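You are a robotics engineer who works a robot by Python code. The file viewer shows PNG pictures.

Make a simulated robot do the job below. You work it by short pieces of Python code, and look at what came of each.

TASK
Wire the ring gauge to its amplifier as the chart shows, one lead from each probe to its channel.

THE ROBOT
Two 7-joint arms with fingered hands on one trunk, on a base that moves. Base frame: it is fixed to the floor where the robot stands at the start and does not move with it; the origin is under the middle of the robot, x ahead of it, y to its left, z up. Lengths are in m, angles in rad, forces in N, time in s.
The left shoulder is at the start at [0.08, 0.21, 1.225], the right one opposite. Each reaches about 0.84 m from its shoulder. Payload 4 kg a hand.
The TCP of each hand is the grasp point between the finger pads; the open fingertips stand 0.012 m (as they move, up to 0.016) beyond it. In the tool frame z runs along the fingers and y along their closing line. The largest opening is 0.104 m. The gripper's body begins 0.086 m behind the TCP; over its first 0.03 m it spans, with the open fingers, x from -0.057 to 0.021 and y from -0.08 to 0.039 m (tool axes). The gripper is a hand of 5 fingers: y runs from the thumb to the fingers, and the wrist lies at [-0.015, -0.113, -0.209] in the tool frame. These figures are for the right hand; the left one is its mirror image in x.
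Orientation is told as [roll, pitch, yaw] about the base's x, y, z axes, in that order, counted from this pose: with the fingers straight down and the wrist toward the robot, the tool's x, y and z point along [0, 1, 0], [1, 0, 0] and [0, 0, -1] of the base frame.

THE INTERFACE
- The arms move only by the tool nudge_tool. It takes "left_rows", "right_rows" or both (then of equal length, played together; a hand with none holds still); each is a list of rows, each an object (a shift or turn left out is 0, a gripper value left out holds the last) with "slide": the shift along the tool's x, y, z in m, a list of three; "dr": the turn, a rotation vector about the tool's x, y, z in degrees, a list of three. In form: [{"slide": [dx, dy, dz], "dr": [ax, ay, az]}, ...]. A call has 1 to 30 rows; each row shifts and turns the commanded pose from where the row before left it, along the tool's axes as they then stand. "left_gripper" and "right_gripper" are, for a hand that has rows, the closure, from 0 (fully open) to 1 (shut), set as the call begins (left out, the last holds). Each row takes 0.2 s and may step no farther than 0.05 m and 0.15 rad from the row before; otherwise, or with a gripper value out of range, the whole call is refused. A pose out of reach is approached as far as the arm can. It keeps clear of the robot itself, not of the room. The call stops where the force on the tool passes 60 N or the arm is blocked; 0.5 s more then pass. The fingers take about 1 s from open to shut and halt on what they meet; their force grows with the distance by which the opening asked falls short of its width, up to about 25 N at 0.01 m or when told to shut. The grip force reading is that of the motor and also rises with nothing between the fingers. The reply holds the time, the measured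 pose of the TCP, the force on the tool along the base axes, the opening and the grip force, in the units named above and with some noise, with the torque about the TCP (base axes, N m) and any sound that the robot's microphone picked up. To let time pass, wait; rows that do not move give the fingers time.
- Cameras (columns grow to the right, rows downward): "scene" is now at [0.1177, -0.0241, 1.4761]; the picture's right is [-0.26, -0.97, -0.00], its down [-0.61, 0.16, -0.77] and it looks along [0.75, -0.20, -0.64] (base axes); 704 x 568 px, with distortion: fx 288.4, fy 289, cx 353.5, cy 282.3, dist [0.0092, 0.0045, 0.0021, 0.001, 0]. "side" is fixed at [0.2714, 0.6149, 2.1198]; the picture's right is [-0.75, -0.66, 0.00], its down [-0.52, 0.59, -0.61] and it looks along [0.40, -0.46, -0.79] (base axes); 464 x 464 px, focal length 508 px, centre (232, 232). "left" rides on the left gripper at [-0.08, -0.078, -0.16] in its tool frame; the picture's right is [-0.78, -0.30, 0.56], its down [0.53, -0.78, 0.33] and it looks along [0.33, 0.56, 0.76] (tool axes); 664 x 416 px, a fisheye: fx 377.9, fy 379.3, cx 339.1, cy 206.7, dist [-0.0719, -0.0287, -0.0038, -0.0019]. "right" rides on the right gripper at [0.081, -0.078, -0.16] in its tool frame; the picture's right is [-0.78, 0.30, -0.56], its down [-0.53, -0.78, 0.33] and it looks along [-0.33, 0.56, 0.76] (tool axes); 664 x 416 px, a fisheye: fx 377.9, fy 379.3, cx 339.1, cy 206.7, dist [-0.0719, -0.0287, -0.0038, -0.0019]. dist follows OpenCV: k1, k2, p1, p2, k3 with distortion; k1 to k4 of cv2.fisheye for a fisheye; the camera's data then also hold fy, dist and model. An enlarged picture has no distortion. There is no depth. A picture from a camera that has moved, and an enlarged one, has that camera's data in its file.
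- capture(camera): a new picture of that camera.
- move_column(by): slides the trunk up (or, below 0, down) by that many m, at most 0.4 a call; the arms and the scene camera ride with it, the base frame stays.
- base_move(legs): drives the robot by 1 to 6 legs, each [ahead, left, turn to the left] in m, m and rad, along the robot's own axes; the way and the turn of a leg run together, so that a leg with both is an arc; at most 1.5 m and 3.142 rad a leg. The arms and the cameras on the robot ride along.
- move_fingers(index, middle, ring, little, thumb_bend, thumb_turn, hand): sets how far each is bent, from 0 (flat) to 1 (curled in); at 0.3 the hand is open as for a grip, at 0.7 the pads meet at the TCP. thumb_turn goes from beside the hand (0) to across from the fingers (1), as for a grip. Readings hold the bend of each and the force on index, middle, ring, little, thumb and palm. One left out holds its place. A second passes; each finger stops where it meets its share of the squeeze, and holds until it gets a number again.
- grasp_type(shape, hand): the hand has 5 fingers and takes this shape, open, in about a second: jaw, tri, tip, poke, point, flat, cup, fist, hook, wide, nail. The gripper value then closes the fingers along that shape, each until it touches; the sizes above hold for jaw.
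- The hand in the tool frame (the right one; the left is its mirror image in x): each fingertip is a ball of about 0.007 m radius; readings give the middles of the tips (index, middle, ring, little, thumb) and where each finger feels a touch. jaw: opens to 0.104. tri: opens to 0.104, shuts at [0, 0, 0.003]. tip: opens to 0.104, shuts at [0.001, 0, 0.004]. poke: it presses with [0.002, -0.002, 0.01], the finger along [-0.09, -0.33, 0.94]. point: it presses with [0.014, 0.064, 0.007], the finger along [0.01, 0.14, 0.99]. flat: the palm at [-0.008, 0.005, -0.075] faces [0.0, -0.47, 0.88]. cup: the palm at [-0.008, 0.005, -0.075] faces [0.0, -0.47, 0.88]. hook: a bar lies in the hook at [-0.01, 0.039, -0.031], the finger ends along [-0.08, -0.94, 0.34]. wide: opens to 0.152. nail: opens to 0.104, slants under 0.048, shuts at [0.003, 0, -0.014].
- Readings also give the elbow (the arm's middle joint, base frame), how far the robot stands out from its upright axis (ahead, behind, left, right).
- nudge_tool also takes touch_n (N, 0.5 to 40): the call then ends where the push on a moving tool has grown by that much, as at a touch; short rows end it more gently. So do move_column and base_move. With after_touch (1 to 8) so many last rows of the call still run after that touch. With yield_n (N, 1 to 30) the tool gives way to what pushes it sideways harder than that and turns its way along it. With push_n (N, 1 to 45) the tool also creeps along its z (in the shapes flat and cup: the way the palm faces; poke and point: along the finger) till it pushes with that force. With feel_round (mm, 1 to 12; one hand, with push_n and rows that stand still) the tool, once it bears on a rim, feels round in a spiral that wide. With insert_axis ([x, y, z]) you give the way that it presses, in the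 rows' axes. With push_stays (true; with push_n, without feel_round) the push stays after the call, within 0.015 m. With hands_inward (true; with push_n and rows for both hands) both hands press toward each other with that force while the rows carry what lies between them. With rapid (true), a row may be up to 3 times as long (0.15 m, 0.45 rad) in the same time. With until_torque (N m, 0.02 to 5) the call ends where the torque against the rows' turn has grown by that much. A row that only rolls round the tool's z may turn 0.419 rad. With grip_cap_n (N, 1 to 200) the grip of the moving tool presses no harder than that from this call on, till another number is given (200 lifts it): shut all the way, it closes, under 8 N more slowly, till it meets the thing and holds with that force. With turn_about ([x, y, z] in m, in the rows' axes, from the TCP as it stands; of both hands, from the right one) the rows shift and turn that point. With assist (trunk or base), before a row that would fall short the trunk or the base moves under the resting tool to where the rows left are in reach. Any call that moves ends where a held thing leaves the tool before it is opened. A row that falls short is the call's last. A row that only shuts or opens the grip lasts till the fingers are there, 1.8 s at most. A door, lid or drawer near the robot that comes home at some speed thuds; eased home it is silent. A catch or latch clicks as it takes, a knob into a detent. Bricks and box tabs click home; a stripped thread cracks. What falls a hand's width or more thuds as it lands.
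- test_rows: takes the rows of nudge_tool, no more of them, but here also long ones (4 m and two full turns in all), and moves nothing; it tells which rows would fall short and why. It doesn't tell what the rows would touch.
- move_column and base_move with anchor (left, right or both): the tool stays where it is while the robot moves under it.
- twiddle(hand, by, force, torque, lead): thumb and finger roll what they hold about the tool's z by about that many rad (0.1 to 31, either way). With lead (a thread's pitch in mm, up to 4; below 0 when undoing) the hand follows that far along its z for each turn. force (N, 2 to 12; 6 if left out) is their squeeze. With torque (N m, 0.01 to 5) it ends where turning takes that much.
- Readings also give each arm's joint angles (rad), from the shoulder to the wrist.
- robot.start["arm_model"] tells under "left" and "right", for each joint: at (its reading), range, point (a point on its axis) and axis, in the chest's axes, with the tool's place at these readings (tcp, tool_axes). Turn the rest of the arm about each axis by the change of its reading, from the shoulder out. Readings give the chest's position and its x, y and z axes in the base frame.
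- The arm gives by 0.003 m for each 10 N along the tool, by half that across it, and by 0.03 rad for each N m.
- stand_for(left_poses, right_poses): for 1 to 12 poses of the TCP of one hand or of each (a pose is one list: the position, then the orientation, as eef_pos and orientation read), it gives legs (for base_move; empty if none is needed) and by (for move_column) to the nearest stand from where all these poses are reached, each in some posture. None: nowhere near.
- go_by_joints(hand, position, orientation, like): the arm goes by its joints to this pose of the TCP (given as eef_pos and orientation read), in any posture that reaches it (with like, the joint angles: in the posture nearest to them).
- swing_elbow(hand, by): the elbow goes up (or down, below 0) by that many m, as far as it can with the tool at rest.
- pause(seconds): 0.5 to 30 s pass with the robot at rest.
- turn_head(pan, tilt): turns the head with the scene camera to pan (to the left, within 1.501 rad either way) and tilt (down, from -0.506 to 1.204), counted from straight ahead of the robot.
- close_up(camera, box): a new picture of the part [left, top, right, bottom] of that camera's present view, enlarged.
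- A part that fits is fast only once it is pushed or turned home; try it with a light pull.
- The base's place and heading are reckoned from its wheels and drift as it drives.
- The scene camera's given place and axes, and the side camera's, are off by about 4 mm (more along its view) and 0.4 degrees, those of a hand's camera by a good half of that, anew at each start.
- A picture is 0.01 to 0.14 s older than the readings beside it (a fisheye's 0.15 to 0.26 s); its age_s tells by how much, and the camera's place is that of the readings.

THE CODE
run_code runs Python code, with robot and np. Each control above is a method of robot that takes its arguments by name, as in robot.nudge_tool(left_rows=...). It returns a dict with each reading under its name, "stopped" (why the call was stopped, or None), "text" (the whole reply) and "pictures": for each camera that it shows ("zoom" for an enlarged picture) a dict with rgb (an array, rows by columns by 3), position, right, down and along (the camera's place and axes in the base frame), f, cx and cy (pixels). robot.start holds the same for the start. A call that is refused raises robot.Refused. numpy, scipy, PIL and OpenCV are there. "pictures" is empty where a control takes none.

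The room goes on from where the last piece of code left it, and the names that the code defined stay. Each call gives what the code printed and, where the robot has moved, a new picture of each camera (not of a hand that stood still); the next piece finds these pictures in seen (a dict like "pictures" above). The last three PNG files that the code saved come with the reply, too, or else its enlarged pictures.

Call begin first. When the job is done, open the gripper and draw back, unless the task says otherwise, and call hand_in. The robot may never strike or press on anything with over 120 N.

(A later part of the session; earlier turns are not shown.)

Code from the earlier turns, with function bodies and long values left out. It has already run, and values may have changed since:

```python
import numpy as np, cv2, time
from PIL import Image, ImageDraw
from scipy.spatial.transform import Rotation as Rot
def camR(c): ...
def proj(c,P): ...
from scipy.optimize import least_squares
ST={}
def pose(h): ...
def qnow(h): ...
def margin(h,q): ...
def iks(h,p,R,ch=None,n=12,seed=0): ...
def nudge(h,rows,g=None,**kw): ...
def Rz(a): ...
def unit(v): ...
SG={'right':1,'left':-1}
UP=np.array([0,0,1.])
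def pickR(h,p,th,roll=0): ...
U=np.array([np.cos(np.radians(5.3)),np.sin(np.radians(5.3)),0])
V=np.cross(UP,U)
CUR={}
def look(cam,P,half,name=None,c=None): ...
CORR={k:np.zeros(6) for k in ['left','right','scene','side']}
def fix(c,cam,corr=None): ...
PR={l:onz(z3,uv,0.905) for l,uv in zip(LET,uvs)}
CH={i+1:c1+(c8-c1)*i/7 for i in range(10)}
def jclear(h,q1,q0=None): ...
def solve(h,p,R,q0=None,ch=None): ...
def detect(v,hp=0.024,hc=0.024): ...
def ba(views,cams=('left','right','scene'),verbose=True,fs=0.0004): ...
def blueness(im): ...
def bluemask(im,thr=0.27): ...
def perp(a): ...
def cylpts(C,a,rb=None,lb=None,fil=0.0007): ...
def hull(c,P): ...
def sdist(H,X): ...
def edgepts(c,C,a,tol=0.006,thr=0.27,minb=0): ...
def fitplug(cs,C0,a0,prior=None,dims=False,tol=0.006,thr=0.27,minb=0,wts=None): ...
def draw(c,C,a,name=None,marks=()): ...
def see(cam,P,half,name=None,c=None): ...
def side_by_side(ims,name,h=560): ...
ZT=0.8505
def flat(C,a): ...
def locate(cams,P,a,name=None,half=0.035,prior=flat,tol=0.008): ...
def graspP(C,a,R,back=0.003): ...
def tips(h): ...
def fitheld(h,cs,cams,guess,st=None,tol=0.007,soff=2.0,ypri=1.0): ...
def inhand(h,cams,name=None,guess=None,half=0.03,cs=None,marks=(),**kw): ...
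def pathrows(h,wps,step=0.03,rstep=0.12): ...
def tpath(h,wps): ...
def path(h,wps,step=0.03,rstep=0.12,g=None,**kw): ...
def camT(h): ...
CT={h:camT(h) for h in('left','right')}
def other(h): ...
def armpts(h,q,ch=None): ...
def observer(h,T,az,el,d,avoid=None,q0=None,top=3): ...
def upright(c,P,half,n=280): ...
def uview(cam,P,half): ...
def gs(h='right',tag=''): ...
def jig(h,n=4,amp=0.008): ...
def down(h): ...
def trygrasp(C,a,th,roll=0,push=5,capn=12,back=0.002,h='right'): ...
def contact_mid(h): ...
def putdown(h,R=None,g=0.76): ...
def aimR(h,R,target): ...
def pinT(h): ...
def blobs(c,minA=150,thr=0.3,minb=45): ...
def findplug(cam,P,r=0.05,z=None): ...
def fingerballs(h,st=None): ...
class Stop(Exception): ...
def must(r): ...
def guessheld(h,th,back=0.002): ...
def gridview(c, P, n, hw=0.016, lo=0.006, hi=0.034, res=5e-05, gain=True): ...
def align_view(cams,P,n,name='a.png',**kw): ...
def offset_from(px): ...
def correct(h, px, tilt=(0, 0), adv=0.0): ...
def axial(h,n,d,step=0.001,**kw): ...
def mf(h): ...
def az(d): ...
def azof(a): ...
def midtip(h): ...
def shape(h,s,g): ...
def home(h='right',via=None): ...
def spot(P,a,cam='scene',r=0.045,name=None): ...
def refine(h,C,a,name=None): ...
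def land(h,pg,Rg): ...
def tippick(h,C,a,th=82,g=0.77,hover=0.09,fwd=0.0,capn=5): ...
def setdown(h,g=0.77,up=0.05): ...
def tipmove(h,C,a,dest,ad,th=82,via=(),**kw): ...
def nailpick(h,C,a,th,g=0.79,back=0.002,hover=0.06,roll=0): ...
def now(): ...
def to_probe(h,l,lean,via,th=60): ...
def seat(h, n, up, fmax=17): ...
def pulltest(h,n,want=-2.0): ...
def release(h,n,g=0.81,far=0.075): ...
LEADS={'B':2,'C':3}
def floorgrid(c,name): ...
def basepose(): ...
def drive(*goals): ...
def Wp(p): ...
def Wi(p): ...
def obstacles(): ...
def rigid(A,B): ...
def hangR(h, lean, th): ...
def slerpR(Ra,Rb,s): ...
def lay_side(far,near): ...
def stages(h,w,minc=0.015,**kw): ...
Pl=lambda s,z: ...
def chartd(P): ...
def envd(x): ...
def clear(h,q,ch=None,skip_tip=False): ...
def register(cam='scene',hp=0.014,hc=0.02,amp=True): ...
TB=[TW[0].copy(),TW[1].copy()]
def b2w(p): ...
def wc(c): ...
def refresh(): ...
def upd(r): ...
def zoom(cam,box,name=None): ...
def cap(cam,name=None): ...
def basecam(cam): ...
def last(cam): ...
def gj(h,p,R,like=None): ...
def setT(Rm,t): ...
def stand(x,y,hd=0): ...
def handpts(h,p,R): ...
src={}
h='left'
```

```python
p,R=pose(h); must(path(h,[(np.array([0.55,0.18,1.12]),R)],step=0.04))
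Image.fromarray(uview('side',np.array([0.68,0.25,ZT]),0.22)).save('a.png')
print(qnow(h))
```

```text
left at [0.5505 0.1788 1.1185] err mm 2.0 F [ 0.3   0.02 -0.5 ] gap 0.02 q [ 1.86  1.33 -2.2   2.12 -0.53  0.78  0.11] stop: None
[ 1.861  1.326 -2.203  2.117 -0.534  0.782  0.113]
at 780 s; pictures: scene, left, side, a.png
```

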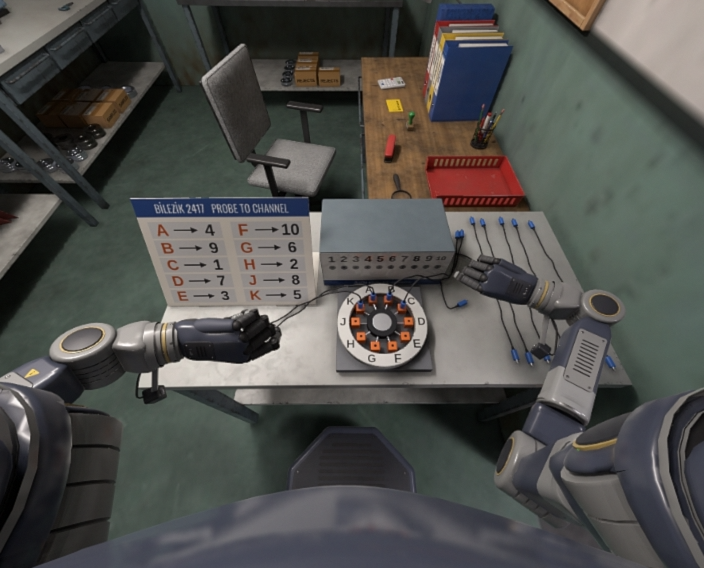

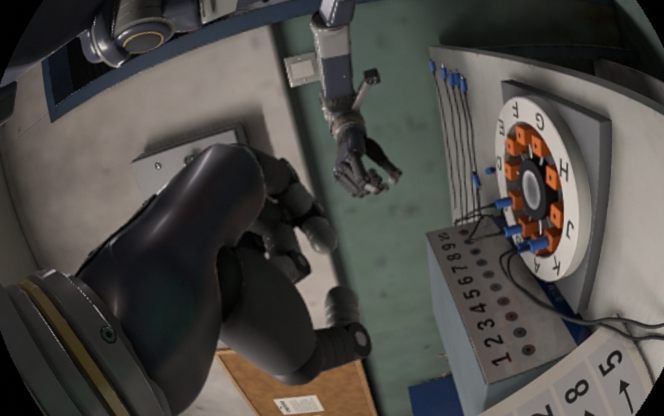

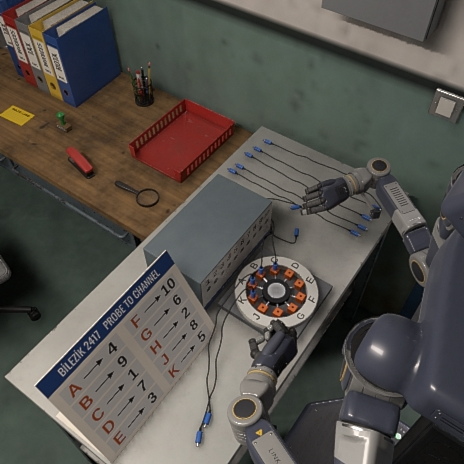

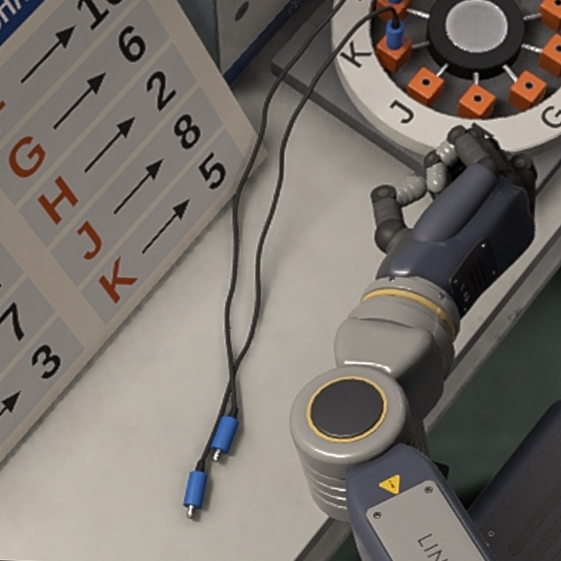

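```python
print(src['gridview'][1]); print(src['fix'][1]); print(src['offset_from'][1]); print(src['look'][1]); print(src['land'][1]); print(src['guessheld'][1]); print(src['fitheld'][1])
align_view(['side','scene'],CH[5],-U)
```

```text
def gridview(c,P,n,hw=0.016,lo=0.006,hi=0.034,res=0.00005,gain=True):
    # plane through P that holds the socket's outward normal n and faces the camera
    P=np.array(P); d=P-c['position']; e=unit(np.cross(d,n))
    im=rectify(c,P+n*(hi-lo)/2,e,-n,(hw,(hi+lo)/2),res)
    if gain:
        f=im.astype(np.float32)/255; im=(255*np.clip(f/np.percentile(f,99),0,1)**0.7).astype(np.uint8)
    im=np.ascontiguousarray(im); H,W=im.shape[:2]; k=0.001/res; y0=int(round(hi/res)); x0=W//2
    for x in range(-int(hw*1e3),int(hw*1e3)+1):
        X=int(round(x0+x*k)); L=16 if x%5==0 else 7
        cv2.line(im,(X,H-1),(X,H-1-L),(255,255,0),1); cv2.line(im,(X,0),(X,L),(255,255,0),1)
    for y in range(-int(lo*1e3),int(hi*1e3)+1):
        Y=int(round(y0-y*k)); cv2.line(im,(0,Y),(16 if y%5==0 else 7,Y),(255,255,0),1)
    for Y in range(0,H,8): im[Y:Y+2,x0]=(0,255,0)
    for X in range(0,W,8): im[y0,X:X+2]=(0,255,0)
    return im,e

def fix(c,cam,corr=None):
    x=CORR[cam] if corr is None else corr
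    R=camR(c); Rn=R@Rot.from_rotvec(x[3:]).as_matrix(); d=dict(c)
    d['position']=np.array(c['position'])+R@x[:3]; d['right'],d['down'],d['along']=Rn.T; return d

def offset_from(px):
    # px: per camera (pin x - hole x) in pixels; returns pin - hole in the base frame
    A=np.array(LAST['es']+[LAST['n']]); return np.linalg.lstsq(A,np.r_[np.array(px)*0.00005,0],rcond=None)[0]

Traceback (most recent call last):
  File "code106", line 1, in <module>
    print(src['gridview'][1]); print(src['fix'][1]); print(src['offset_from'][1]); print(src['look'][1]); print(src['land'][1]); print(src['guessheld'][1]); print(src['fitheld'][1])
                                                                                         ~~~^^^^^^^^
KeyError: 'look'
at 780 s; pictures: none, as the robot has not moved
```

```python
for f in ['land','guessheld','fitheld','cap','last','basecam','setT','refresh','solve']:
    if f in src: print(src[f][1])
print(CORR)
align_view(['side','scene'],CH[5],-U)
```

```text
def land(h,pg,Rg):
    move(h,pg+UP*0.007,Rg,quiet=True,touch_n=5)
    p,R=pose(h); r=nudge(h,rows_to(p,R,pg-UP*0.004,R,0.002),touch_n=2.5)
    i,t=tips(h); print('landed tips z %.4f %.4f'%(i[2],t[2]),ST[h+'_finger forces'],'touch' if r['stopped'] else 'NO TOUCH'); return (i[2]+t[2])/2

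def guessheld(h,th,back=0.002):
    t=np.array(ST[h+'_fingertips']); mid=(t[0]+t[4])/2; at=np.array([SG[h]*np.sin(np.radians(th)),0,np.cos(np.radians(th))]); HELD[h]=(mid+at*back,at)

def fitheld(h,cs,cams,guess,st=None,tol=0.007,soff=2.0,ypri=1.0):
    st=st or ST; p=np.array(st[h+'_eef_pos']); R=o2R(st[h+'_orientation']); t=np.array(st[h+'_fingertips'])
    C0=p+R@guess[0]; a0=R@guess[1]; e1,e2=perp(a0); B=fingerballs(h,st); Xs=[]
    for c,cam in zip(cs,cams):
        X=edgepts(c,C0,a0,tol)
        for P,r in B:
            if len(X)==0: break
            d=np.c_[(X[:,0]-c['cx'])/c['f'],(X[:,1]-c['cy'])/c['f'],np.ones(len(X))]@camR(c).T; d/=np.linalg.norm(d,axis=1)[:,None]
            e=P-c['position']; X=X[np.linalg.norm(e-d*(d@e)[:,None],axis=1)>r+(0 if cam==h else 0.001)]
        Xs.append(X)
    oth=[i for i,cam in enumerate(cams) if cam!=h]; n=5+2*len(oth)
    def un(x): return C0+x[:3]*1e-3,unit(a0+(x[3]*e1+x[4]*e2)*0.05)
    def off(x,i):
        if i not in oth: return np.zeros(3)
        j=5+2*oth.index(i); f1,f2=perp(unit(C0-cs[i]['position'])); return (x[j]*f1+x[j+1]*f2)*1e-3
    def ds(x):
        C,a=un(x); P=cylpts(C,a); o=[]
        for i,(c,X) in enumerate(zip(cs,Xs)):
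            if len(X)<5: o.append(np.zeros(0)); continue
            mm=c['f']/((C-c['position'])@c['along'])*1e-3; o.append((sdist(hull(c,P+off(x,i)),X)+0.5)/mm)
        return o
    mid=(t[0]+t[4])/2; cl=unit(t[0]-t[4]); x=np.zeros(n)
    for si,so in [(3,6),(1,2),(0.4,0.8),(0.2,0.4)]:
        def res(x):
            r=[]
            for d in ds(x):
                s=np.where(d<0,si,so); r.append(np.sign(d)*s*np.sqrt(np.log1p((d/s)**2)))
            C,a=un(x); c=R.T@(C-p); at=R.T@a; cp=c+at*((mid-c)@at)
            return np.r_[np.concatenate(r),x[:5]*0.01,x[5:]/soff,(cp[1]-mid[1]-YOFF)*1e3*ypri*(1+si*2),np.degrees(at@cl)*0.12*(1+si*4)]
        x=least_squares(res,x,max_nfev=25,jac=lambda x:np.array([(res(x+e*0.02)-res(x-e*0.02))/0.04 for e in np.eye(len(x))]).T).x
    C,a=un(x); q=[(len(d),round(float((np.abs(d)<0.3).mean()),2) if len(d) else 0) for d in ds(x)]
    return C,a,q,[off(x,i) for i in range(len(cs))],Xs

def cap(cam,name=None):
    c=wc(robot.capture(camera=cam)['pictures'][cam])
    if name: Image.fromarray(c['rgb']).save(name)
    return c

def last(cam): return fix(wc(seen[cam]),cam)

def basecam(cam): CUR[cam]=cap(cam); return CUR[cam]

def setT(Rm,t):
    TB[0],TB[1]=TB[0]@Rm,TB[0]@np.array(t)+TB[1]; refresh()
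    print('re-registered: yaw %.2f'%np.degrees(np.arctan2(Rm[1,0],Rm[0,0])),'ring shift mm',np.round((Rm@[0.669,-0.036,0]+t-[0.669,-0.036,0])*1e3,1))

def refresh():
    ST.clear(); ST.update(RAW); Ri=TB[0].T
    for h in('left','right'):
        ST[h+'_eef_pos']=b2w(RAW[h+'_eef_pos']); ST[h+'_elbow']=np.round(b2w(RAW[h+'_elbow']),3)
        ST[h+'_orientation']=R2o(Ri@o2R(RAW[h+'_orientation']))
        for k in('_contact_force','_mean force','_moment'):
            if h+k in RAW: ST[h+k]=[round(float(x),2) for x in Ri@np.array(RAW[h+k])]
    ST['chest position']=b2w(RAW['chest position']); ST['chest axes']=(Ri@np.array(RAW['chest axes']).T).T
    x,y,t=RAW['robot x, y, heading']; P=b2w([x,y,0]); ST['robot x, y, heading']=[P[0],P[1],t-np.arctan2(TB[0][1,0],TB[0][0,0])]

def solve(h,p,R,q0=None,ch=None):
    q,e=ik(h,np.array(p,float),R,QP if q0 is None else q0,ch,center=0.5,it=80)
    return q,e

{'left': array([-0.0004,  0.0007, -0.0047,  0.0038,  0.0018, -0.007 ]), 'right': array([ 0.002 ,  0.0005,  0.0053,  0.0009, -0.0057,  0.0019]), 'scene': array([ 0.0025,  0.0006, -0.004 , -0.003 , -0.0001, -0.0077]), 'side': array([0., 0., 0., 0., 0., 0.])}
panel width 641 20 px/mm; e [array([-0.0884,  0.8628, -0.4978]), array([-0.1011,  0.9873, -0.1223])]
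at 780 s; pictures: a.png
```

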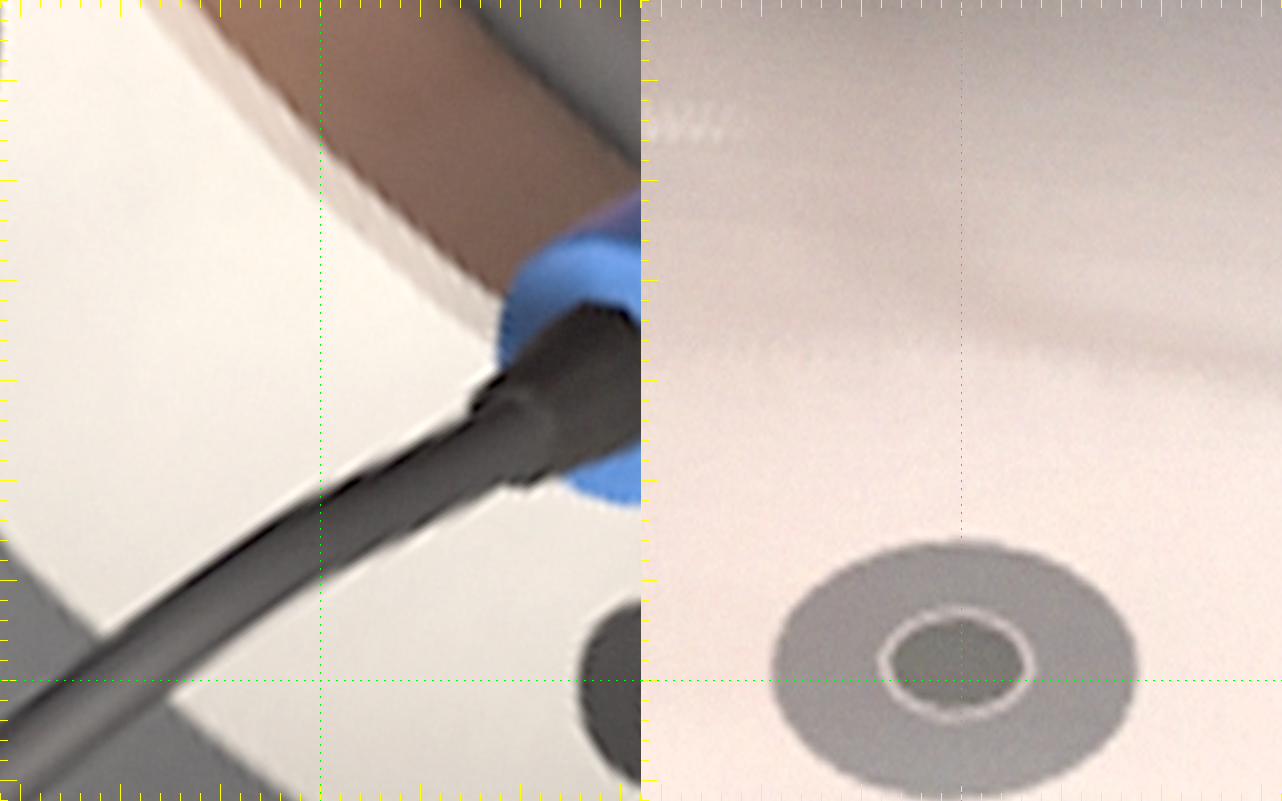

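```python
import subprocess
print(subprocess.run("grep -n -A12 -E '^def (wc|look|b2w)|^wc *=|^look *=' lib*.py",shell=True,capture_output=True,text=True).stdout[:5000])
c=robot.capture(camera='side')['pictures']['side']; print(c['position'],c['along'],TB)
```

```text
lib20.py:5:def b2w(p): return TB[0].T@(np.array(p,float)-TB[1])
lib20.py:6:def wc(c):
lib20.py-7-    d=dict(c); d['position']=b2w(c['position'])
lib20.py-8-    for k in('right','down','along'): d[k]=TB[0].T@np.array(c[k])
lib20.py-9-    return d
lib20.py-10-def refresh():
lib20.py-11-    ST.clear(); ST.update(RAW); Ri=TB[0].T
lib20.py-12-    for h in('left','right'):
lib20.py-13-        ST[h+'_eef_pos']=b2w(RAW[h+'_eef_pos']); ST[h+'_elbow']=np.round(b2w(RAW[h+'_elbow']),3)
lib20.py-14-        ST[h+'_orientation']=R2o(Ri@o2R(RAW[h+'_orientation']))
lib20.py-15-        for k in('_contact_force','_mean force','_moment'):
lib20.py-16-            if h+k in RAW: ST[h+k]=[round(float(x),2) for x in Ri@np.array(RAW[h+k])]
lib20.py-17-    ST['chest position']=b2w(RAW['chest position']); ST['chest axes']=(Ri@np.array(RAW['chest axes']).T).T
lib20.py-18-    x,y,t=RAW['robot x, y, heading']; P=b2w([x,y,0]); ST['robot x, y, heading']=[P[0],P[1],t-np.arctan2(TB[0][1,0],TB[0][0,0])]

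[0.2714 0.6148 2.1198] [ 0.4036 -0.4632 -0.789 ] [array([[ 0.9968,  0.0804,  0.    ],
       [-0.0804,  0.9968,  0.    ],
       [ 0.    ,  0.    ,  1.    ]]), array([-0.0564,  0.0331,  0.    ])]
at 780 s; pictures: none, as the robot has not moved
```

```python
SIDEP=np.array(c['position'])
def wc(c):
    d=dict(c)
    if np.linalg.norm(np.array(c['position'])-SIDEP)<0.002:
        for k in('position','right','down','along'): d[k]=np.array(c[k])
        return d
    d['position']=b2w(c['position'])
    for k in('right','down','along'): d[k]=TB[0].T@np.array(c[k])
    return d
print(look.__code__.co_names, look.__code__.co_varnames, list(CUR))
basecam('side')
cz=see('side',np.array([0.74,-0.03,0.92]),0.17)
im=cz['rgb'].copy()
im=cv2.resize(im,None,fx=2,fy=2,interpolation=cv2.INTER_CUBIC)
for k,Pq in list(PR.items())+list(CH.items()):
    u=proj(cz,Pq); u=np.array(u).ravel()*2+0.5; cv2.drawMarker(im,(int(u[0]),int(u[1])),(255,0,255),cv2.MARKER_CROSS,12,1)
Image.fromarray(im).save('a.png')
```

```text
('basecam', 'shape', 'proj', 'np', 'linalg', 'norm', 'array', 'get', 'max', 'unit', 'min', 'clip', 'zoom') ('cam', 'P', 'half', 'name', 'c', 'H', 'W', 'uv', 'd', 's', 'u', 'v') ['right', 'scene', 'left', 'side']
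at 780 s; pictures: a.png
```

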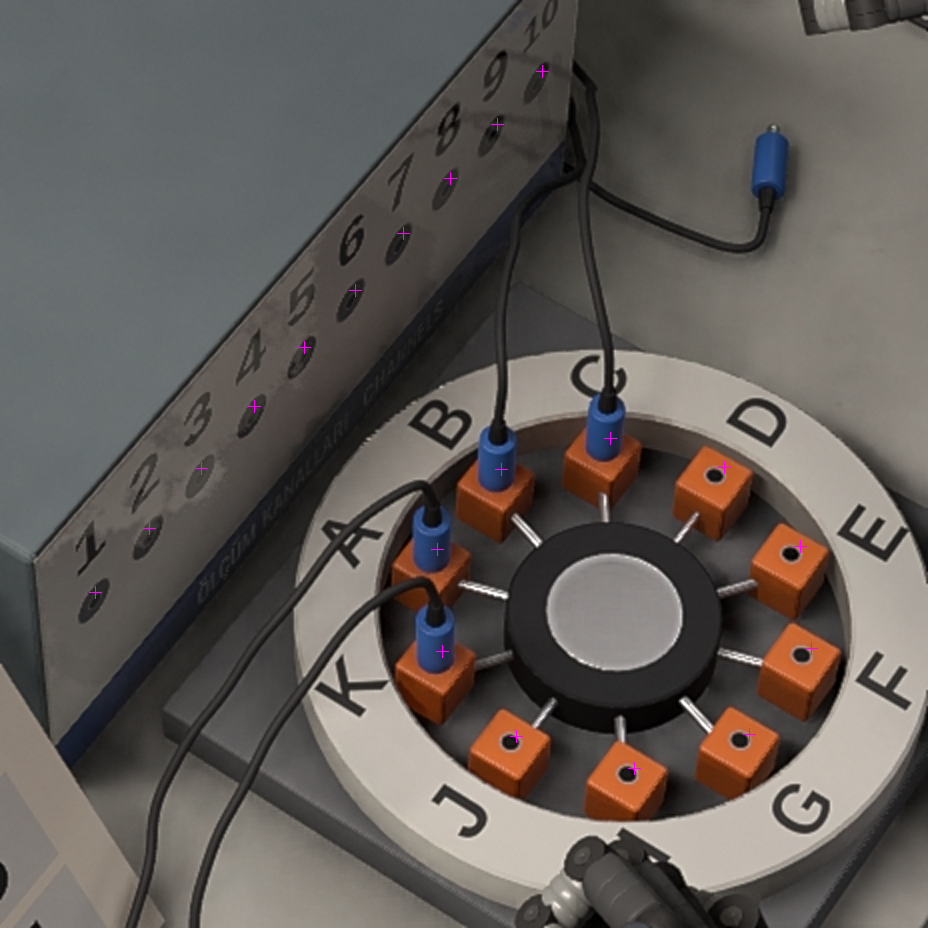

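```python
obs={'D':(714,476),'E':(791,554),'F':(801,655),'G':(740,740),'H':(628,774),'J':(511,742),1:(94,601),2:(147,537),4:(251,416),5:(302,356),6:(351,300),7:(399,243),9:(492,134),10:(536,81)}
def rs(x):
    c2=fix(cz,'side',x); return np.r_[np.concatenate([np.array(proj(c2,PR[k] if k in PR else CH[k])).ravel()*2+0.5-np.array(u) for k,u in obs.items()]),x[:3]/0.006,x[3:]/0.01]
s=least_squares(rs,np.zeros(6),x_scale=0.001); print(s.x,np.round(s.fun,1))
# cz is a zoom whose axes may differ slightly from the camera's; good enough
CORR['side']=s.x
align_view(['side','scene'],CH[5],-U)
for h in('right','left'):
  for th in (60,66,72):
    for roll in (35,0,-35):
        R=pickR(h,U,th,roll); at=np.array([SG[h]*np.sin(np.radians(th)),0,np.cos(np.radians(th))]); pt=np.array([0.004*SG[h],-0.002,-0.011])+at*0.0223
        p=CH[5]-R@pt; cam=p+R@CT[h]['position']; d=cam-CH[5]
        qs=iks(h,p,R,n=6)
        print(h,th,roll,'cam rel (out,left,up)',np.round([-d@U,d@V,d[2]],3),np.round(qs[0],2) if qs else None,round(margin(h,qs[0]),2) if qs else None)
```

```text
[-0.0052 -0.0083 -0.0129 -0.003   0.0045 -0.0014] [ 1.5 -1.   0.6 -0.3  1.  -0.2  0.2  0.2 -0.6  0.6 -0.9  0.5 -0.  -1.   0.5 -0.3  0.3 -0.5 -1.2  0.9 -0.5 -0.6 -1.   0.6 -0.3  0.6  0.3  0.6 -0.9 -1.4 -2.2
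 -0.3  0.5 -0.1]
panel width 641 20 px/mm; e [array([-0.0882,  0.8613, -0.5004]), array([-0.1011,  0.9873, -0.1223])]
right 60 35 cam rel (out,left,up) [ 0.029 -0.032  0.181] [-1.16  1.12  1.88  1.41 -1.05 -0.81  1.41] 0.68
right 60 0 cam rel (out,left,up) [0.029 0.078 0.167] [-1.2   0.72  1.18  1.08  1.68  1.21 -0.97] 0.66
right 60 -35 cam rel (out,left,up) [0.029 0.159 0.092] [-0.97  0.9   1.45  0.36  0.61  1.53 -0.55] 0.32
right 66 35 cam rel (out,left,up) [ 0.012 -0.032  0.181] [-1.09  1.15  1.86  1.37  2.04  0.9  -1.79] 0.71
right 66 0 cam rel (out,left,up) [0.012 0.078 0.166] [-1.16  0.79  1.22  1.04  1.65  1.25 -1.07] 0.71
right 66 -35 cam rel (out,left,up) [0.012 0.159 0.092] [-0.75  0.85  0.15  0.22 -1.3  -1.74  2.5 ] 0.18
right 72 35 cam rel (out,left,up) [-0.005 -0.031  0.179] [-1.02  1.18  1.84  1.31  1.96  0.98 -1.83] 0.72
right 72 0 cam rel (out,left,up) [-0.005  0.078  0.164] [-1.12  1.09  1.7   0.98  1.15  1.07 -1.1 ] 0.74
right 72 -35 cam rel (out,left,up) [-0.005  0.158  0.09 ] None None
left 60 35 cam rel (out,left,up) [ 0.03  -0.157  0.094] None None
left 60 0 cam rel (out,left,up) [ 0.03  -0.075  0.167] [-1.01  1.11  1.5   0.28  0.95  1.37 -0.41] 0.24
left 60 -35 cam rel (out,left,up) [0.03  0.034 0.18 ] [-0.14  1.24 -1.92  1.04 -2.16  1.14  0.24] 0.64
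left 66 35 cam rel (out,left,up) [ 0.012 -0.157  0.094] None None
left 66 0 cam rel (out,left,up) [ 0.012 -0.075  0.167] [-0.83  1.06  0.01  0.18 -0.71 -1.55  2.69] 0.14
left 66 -35 cam rel (out,left,up) [0.012 0.034 0.18 ] [-0.12  1.24 -1.87  1.01 -2.08  1.14  0.06] 0.69
left 72 35 cam rel (out,left,up) [-0.005 -0.156  0.092] None None
left 72 0 cam rel (out,left,up) [-0.005 -0.075  0.165] None None
left 72 -35 cam rel (out,left,up) [-0.005  0.033  0.178] [-0.11  1.24 -1.82  0.96 -1.99  1.15 -0.11] 0.74
at 780 s; pictures: a.png
```

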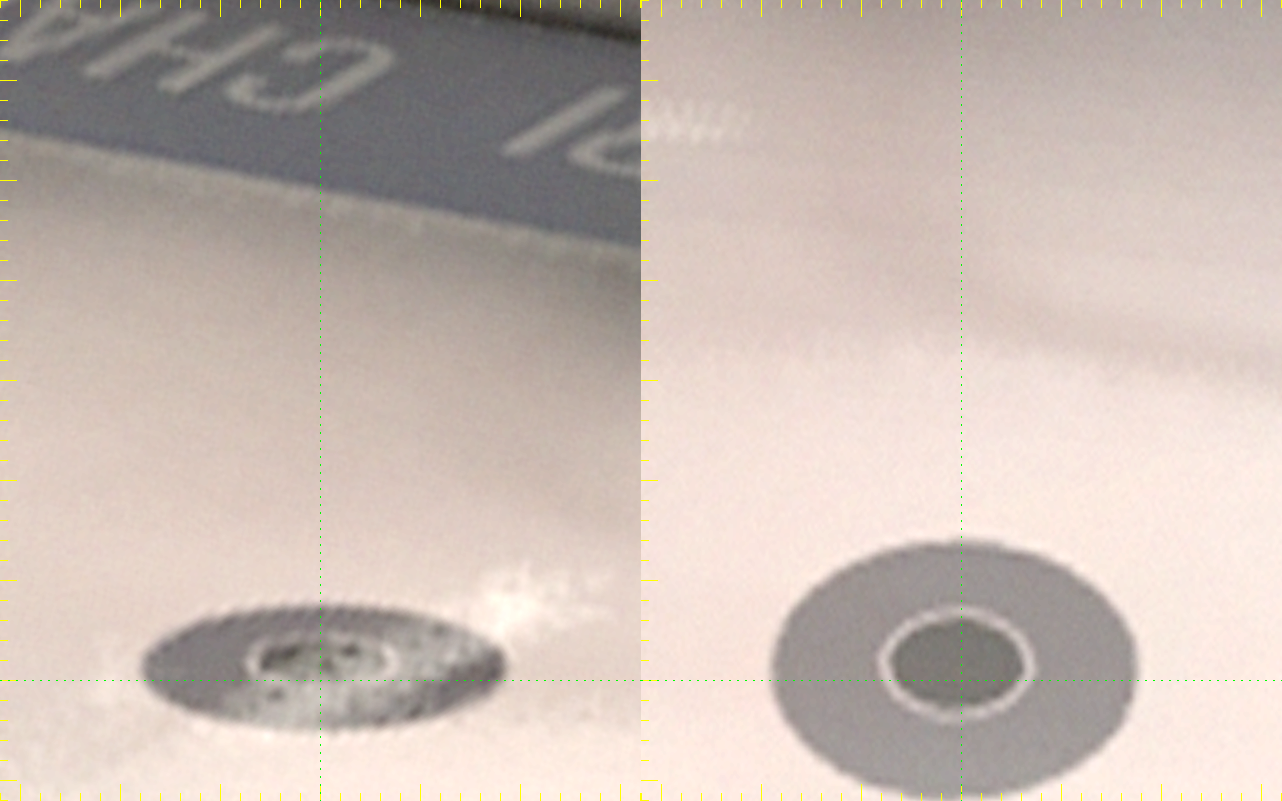

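```python
h='right'
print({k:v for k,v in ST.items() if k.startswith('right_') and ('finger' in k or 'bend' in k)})
cs=fix(cap('scene'),'scene'); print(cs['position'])
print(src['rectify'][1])
p,R=pose(h); must(path(h,[(p+np.array([-0.04,-0.03,0.03]),R)],step=0.04)); home()
nudge(h,[{}]*3,g=0.93); gs(h)
T=np.array([0.60,-0.22,1.12]); v=unit(T-cs['position'])
# candidate views: camera looks along tool -y (from finger side) / +x (from little finger side) / -x / +y
for name,ax in [('-y',[0,-1,0]),('+x',[1,0,0]),('-z',[0,0,-1])]:
    Ra=Rot.align_vectors([v],[ax])[0].as_matrix(); best=[]
    for roll in range(0,360,30):
        R=Rot.from_rotvec(v*np.radians(roll)).as_matrix()@Ra
        q,e=solve(h,T,R,qnow(h))
        if e<0.001: best.append((round(margin(h,q),2),roll,jclear(h,q)[0],np.round(q,2)))
    print(name,sorted(best,key=lambda b:-b[0])[:3])
```

```text
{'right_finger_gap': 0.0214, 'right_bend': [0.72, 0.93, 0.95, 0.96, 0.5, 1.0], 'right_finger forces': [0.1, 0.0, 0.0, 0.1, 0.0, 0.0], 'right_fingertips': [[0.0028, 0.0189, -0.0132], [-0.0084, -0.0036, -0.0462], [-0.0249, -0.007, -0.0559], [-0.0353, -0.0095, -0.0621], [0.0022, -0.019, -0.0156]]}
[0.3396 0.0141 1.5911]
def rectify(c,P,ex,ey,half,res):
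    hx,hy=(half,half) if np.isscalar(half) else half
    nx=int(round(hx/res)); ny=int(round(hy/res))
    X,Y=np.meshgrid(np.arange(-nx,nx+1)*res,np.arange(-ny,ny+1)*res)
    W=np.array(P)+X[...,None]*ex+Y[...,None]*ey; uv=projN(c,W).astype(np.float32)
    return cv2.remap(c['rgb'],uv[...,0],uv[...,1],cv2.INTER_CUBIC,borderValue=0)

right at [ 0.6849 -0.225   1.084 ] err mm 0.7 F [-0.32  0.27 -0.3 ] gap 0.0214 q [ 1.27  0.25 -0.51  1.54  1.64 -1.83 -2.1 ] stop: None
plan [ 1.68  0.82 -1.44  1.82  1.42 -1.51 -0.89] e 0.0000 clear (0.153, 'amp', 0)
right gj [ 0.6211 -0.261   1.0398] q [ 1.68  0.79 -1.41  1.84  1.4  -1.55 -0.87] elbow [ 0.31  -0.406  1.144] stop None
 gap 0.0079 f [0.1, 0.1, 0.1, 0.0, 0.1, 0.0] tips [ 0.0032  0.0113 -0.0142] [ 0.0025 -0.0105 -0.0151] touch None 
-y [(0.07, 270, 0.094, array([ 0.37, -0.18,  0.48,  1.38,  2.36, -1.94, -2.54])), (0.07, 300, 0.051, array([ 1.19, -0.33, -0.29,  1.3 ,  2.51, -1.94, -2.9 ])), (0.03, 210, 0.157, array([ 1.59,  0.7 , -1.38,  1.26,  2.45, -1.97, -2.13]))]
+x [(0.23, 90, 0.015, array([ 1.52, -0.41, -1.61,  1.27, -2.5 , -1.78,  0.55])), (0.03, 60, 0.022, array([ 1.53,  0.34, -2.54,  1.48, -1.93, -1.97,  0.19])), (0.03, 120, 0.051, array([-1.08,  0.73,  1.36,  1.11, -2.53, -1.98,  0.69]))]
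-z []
at 784 s; pictures: scene, right, side
```

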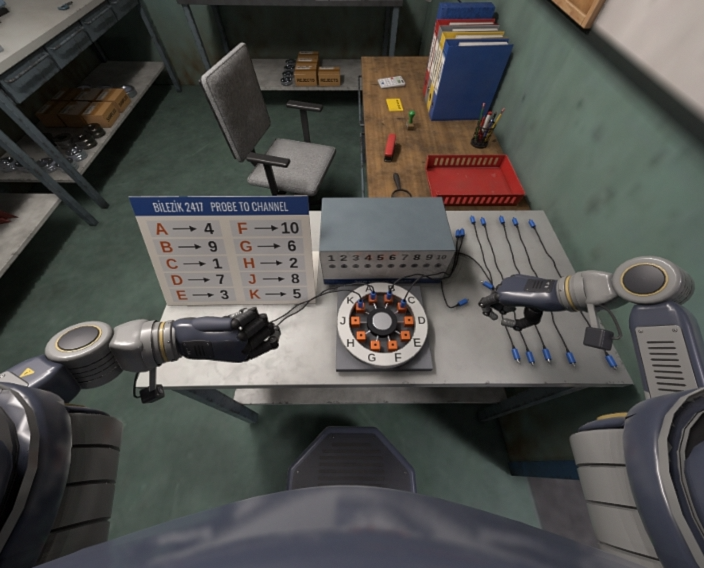

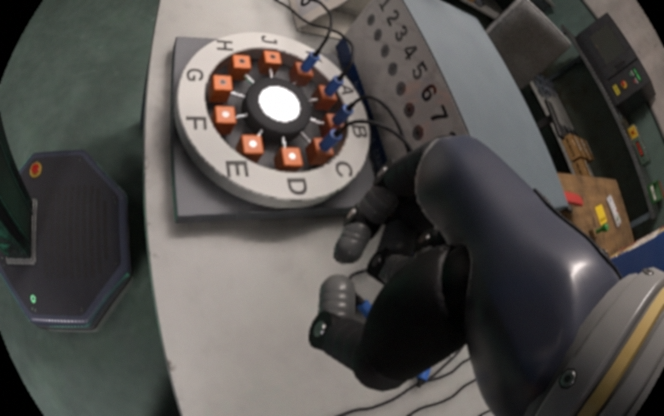

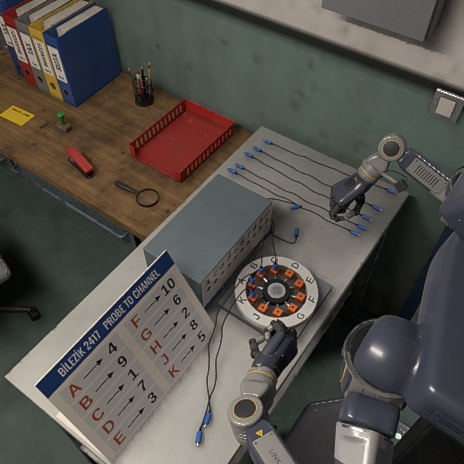

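```python
FD=[]
upd(robot.move_fingers(hand='right',index=0.3,middle=0.3,ring=0.3,little=0.3,thumb_bend=0.0))
for b in np.arange(0,1.01,0.1):
    upd(robot.move_fingers(hand='right',index=float(b),middle=float(b),ring=float(b),little=float(b)))
    FD.append((np.array(ST['right_bend']),np.array(ST['right_fingertips'])))
    print(np.round(FD[-1][0],2),FD[-1][1][0],FD[-1][1][1],FD[-1][1][3])
upd(robot.grasp_type(shape='nail',hand='right')); nudge('right',[{}]*3,g=0.93); gs('right'); print(ST['right_bend'],ST['right_fingertips'])
```

```text
[0.65 0.85 0.87 0.88 0.38 1.  ] [ 0.0069  0.0218 -0.0066] [-0.0098  0.0013 -0.0343] [-0.0381 -0.0057 -0.0483]
[0.55 0.81 0.83 0.84 0.38 1.  ] [ 0.0068  0.0309 -0.0015] [-0.0103  0.0038 -0.0264] [-0.037  -0.004  -0.0416]
[0.46 0.76 0.78 0.8  0.09 1.  ] [ 0.0062  0.0408 -0.0009] [-0.0103  0.0101 -0.0209] [-0.0379  0.0005 -0.0354]
[0.49 0.72 0.74 0.76 0.02 1.  ] [0.0053 0.0356 0.0025] [-0.0099  0.0167 -0.0122] [-0.0386  0.0071 -0.0297]
[0.48 0.63 0.7  0.75 0.01 1.  ] [0.0053 0.0356 0.0025] [-0.0109  0.0247 -0.0081] [-0.0383  0.0072 -0.0283]
[0.5  0.62 0.68 0.73 0.   1.  ] [0.0062 0.0331 0.0042] [-0.0105  0.0238 -0.0038] [-0.0389  0.0105 -0.0238]
[0.57 0.66 0.71 0.73 0.01 1.  ] [0.0059 0.023  0.0047] [-0.0098  0.0187 -0.0023] [-0.0391  0.0089 -0.0236]
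[0.63 0.71 0.72 0.75 0.02 1.  ] [0.0072 0.0147 0.0049] [-0.0111  0.0112 -0.002 ] [-0.0389  0.005  -0.0233]
[0.72 0.76 0.77 0.76 0.02 1.  ] [0.0058 0.0011 0.001 ] [-0.0108 -0.0007 -0.009 ] [-0.039   0.0015 -0.0231]
[0.74 0.81 0.82 0.81 0.   1.  ] [ 0.0062 -0.0042 -0.0009] [-0.0075 -0.0114 -0.0181] [-0.0367 -0.007  -0.0309]
[0.76 0.87 0.87 0.85 0.   1.  ] [ 0.0047 -0.0079 -0.0046] [-0.0083 -0.0188 -0.0301] [-0.0359 -0.0138 -0.0395]
 gap 0.0078 f [0.1, 0.1, 0.0, 0.0, 0.0, 0.0] tips [ 0.0045  0.011  -0.0144] [ 0.0027 -0.0107 -0.0155] touch None 
[0.74, 0.93, 0.95, 0.96, 0.5, 1.0] [[0.0045, 0.011, -0.0144], [-0.0083, -0.0043, -0.0473], [-0.0248, -0.0069, -0.055], [-0.0362, -0.0076, -0.0622], [0.0027, -0.0107, -0.0155]]
at 804 s; pictures: scene, side
```

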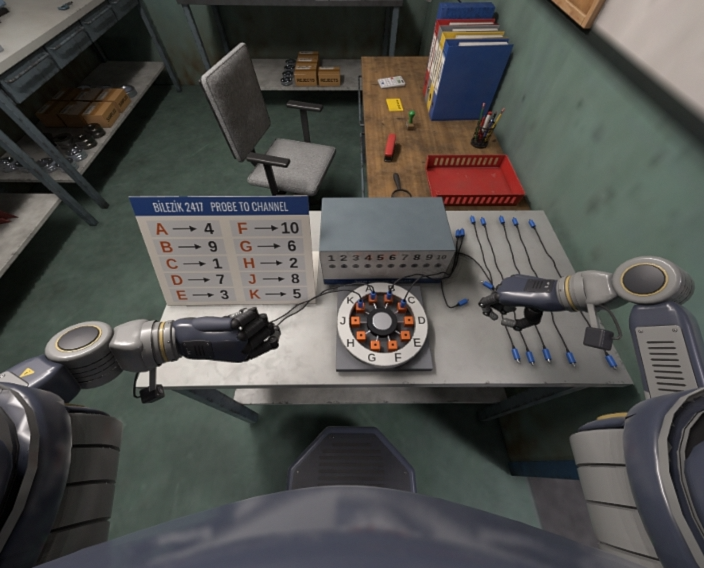

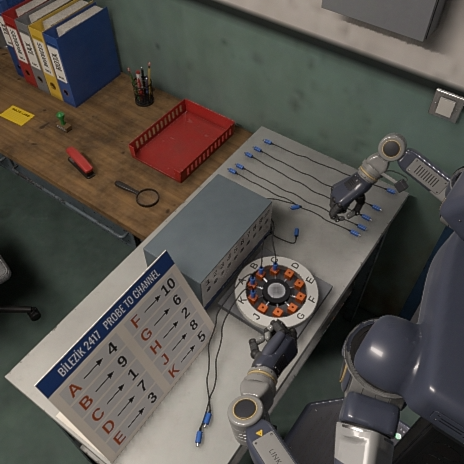

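```python
def toolview(h,cam,ctr=(-0.015,0.01,-0.04),half=0.07,balls=()):
    p,R=pose(h); s=np.array([SG[h],1,1]); T=p+R@(np.array(ctr)*s); c=see(cam,T,half*1.2)
    v=R.T@unit(T-c['position'])*s; im=c['rgb'].astype(np.float32)/255; im=np.ascontiguousarray((255*im**0.6).astype(np.uint8))
    for b,r in balls:
        X=p+R@(np.array(b)*s); u=np.array(proj(c,X)).ravel(); rr=c['f']*r/((X-c['position'])@c['along'])
        cv2.circle(im,(int(u[0]),int(u[1])),int(rr),(255,0,255),1)
    print(cam,'looks along tool',np.round(v,2)); return im,c
nudge('left',[{}]*3,g=0.93); gs('left')
t=np.array(ST['left_fingertips'])*[-1,1,1]
B0=[(x,0.007) for x in t]
ims=[toolview('left',cam,balls=B0) for cam in ('scene','side','right')]
TV=[c for _,c in ims]
for (im,c),n in zip(ims,'abc'): Image.fromarray(im).save(n+'.png')
```

```text
gap 0.0079 f [0.0, 0.0, 0.0, 0.1, 0.0, 0.0] tips [-0.0043  0.0106 -0.0138] [-0.0024 -0.012  -0.0144] touch None 
scene looks along tool [ 0.62 -0.61  0.49]
side looks along tool [0.68 0.1  0.73]
right looks along tool [ 0.14 -0.9  -0.42]
at 806 s; pictures: scene, left, side, a.png, b.png, c.png
```

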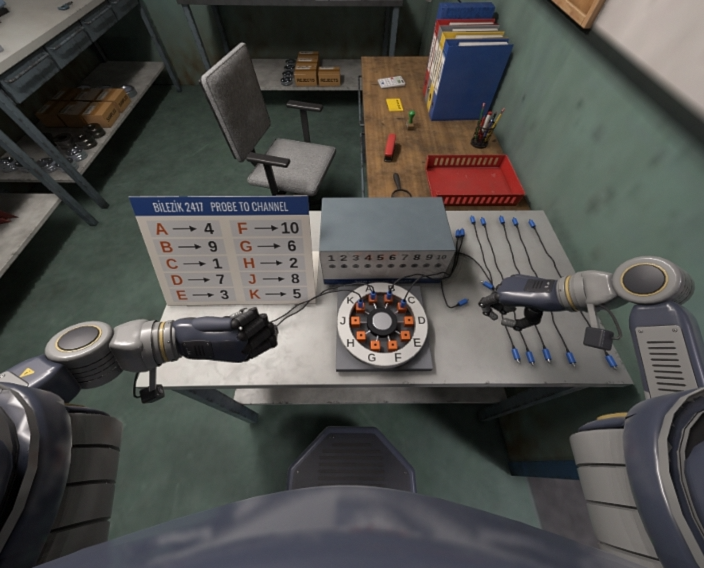

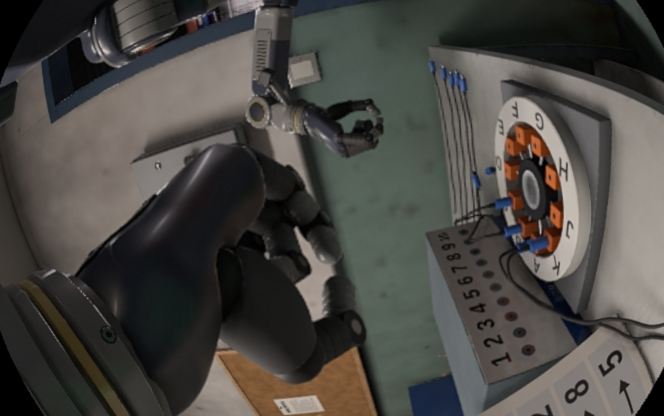

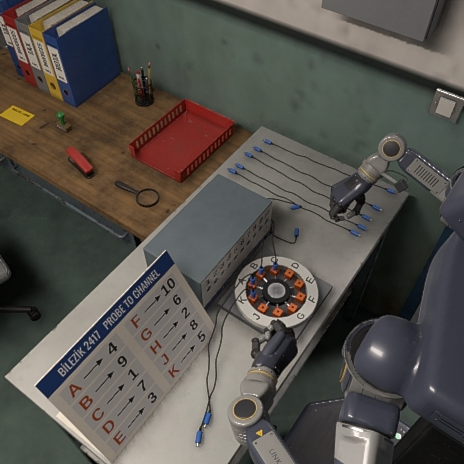

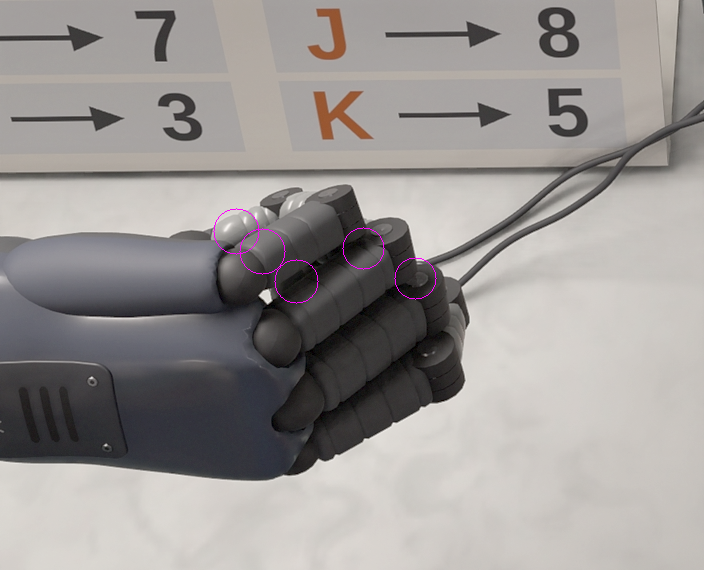

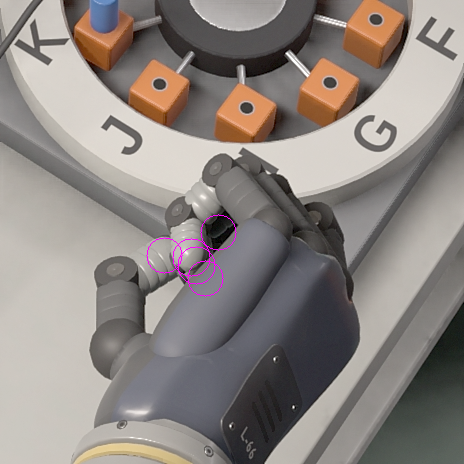

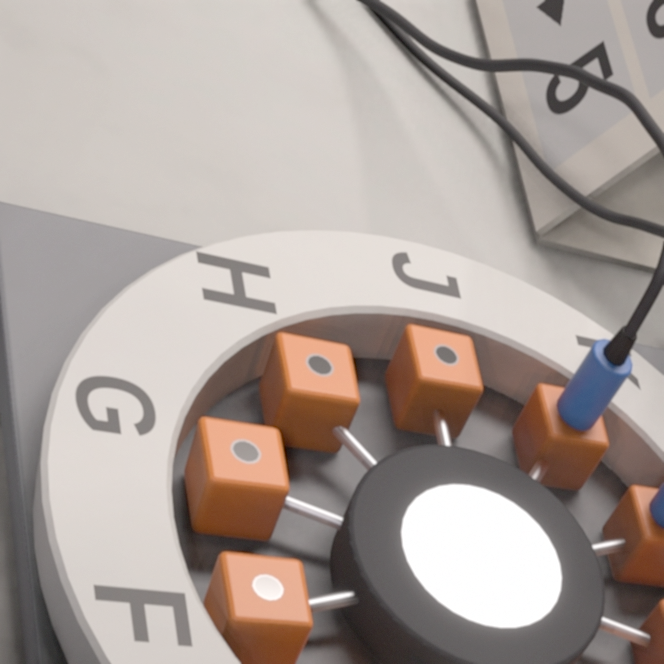

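```python
p,R=pose('left'); s=np.array([-1,1,1])
def rayT(c,u):
    d=camR(c)@np.array([(u[0]-c['cx'])/c['f'],(u[1]-c['cy'])/c['f'],1]); return (R.T@(c['position']-p))*s,unit(R.T@d)*s
def tri2(u1,u2):
    A=np.zeros((3,3));b=np.zeros(3)
    for c,u in zip(TV,(u1,u2)):
        o,d=rayT(c,u); M=np.eye(3)-np.outer(d,d); A+=M;b+=M@o
    return np.linalg.solve(A,b)
def atx(c,u,x):
    o,d=rayT(c,u); return o+d*(x-o[0])/d[0]
print('little tip',tri2((232,232),(189,256)),t[3])
print('little PIP axle',tri2((333,193),(214,168)),'DIP axle',tri2((284,199),(176,211)),'MCP',tri2((240,275),(265,235)))
print('thumb IP axle',tri2((190,236),(113,268)), atx(TV[1],(113,268),-0.005),'thumb MCP',atx(TV[1],(115,352),0.0))
for n,u,x in [('ring PIP',(383,229),-0.033),('mid PIP',(418,278),-0.017),('idx PIP',(432,353),-0.001),('idx DIP',(450,287),-0.002),('ring MCP',(279,340),-0.026),('mid MCP',(297,400),-0.01),('idx MCP',(295,452),0.007)]:
    print(n,atx(TV[0],u,x))
im,c=toolview('right','left',balls=[(x,0.007) for x in np.array(ST['right_fingertips'])]); TVR=c; Image.fromarray(im).save('a.png')
```

```text
little tip [-0.0365 -0.0089 -0.0631] [-0.0357 -0.0083 -0.0623]
little PIP axle [-0.0507  0.0137 -0.0437] DIP axle [-0.0417 -0.0052 -0.0462] MCP [-0.0452  0.0171 -0.0803]
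thumb IP axle [-0.0295 -0.0332 -0.0561] [-0.005  -0.0322 -0.0161] thumb MCP [ 0.     -0.0461 -0.0515]
ring PIP [-0.033   0.0208 -0.0336]
mid PIP [-0.017   0.0306 -0.0305]
idx PIP [-0.001   0.0444 -0.0398]
idx DIP [-0.002   0.0278 -0.0153]
ring MCP [-0.026   0.0284 -0.0797]
mid MCP [-0.01    0.0363 -0.0824]
idx MCP [ 0.007   0.0369 -0.0858]
left looks along tool [-0.77 -0.64 -0.03]
at 806 s; pictures: a.png
```

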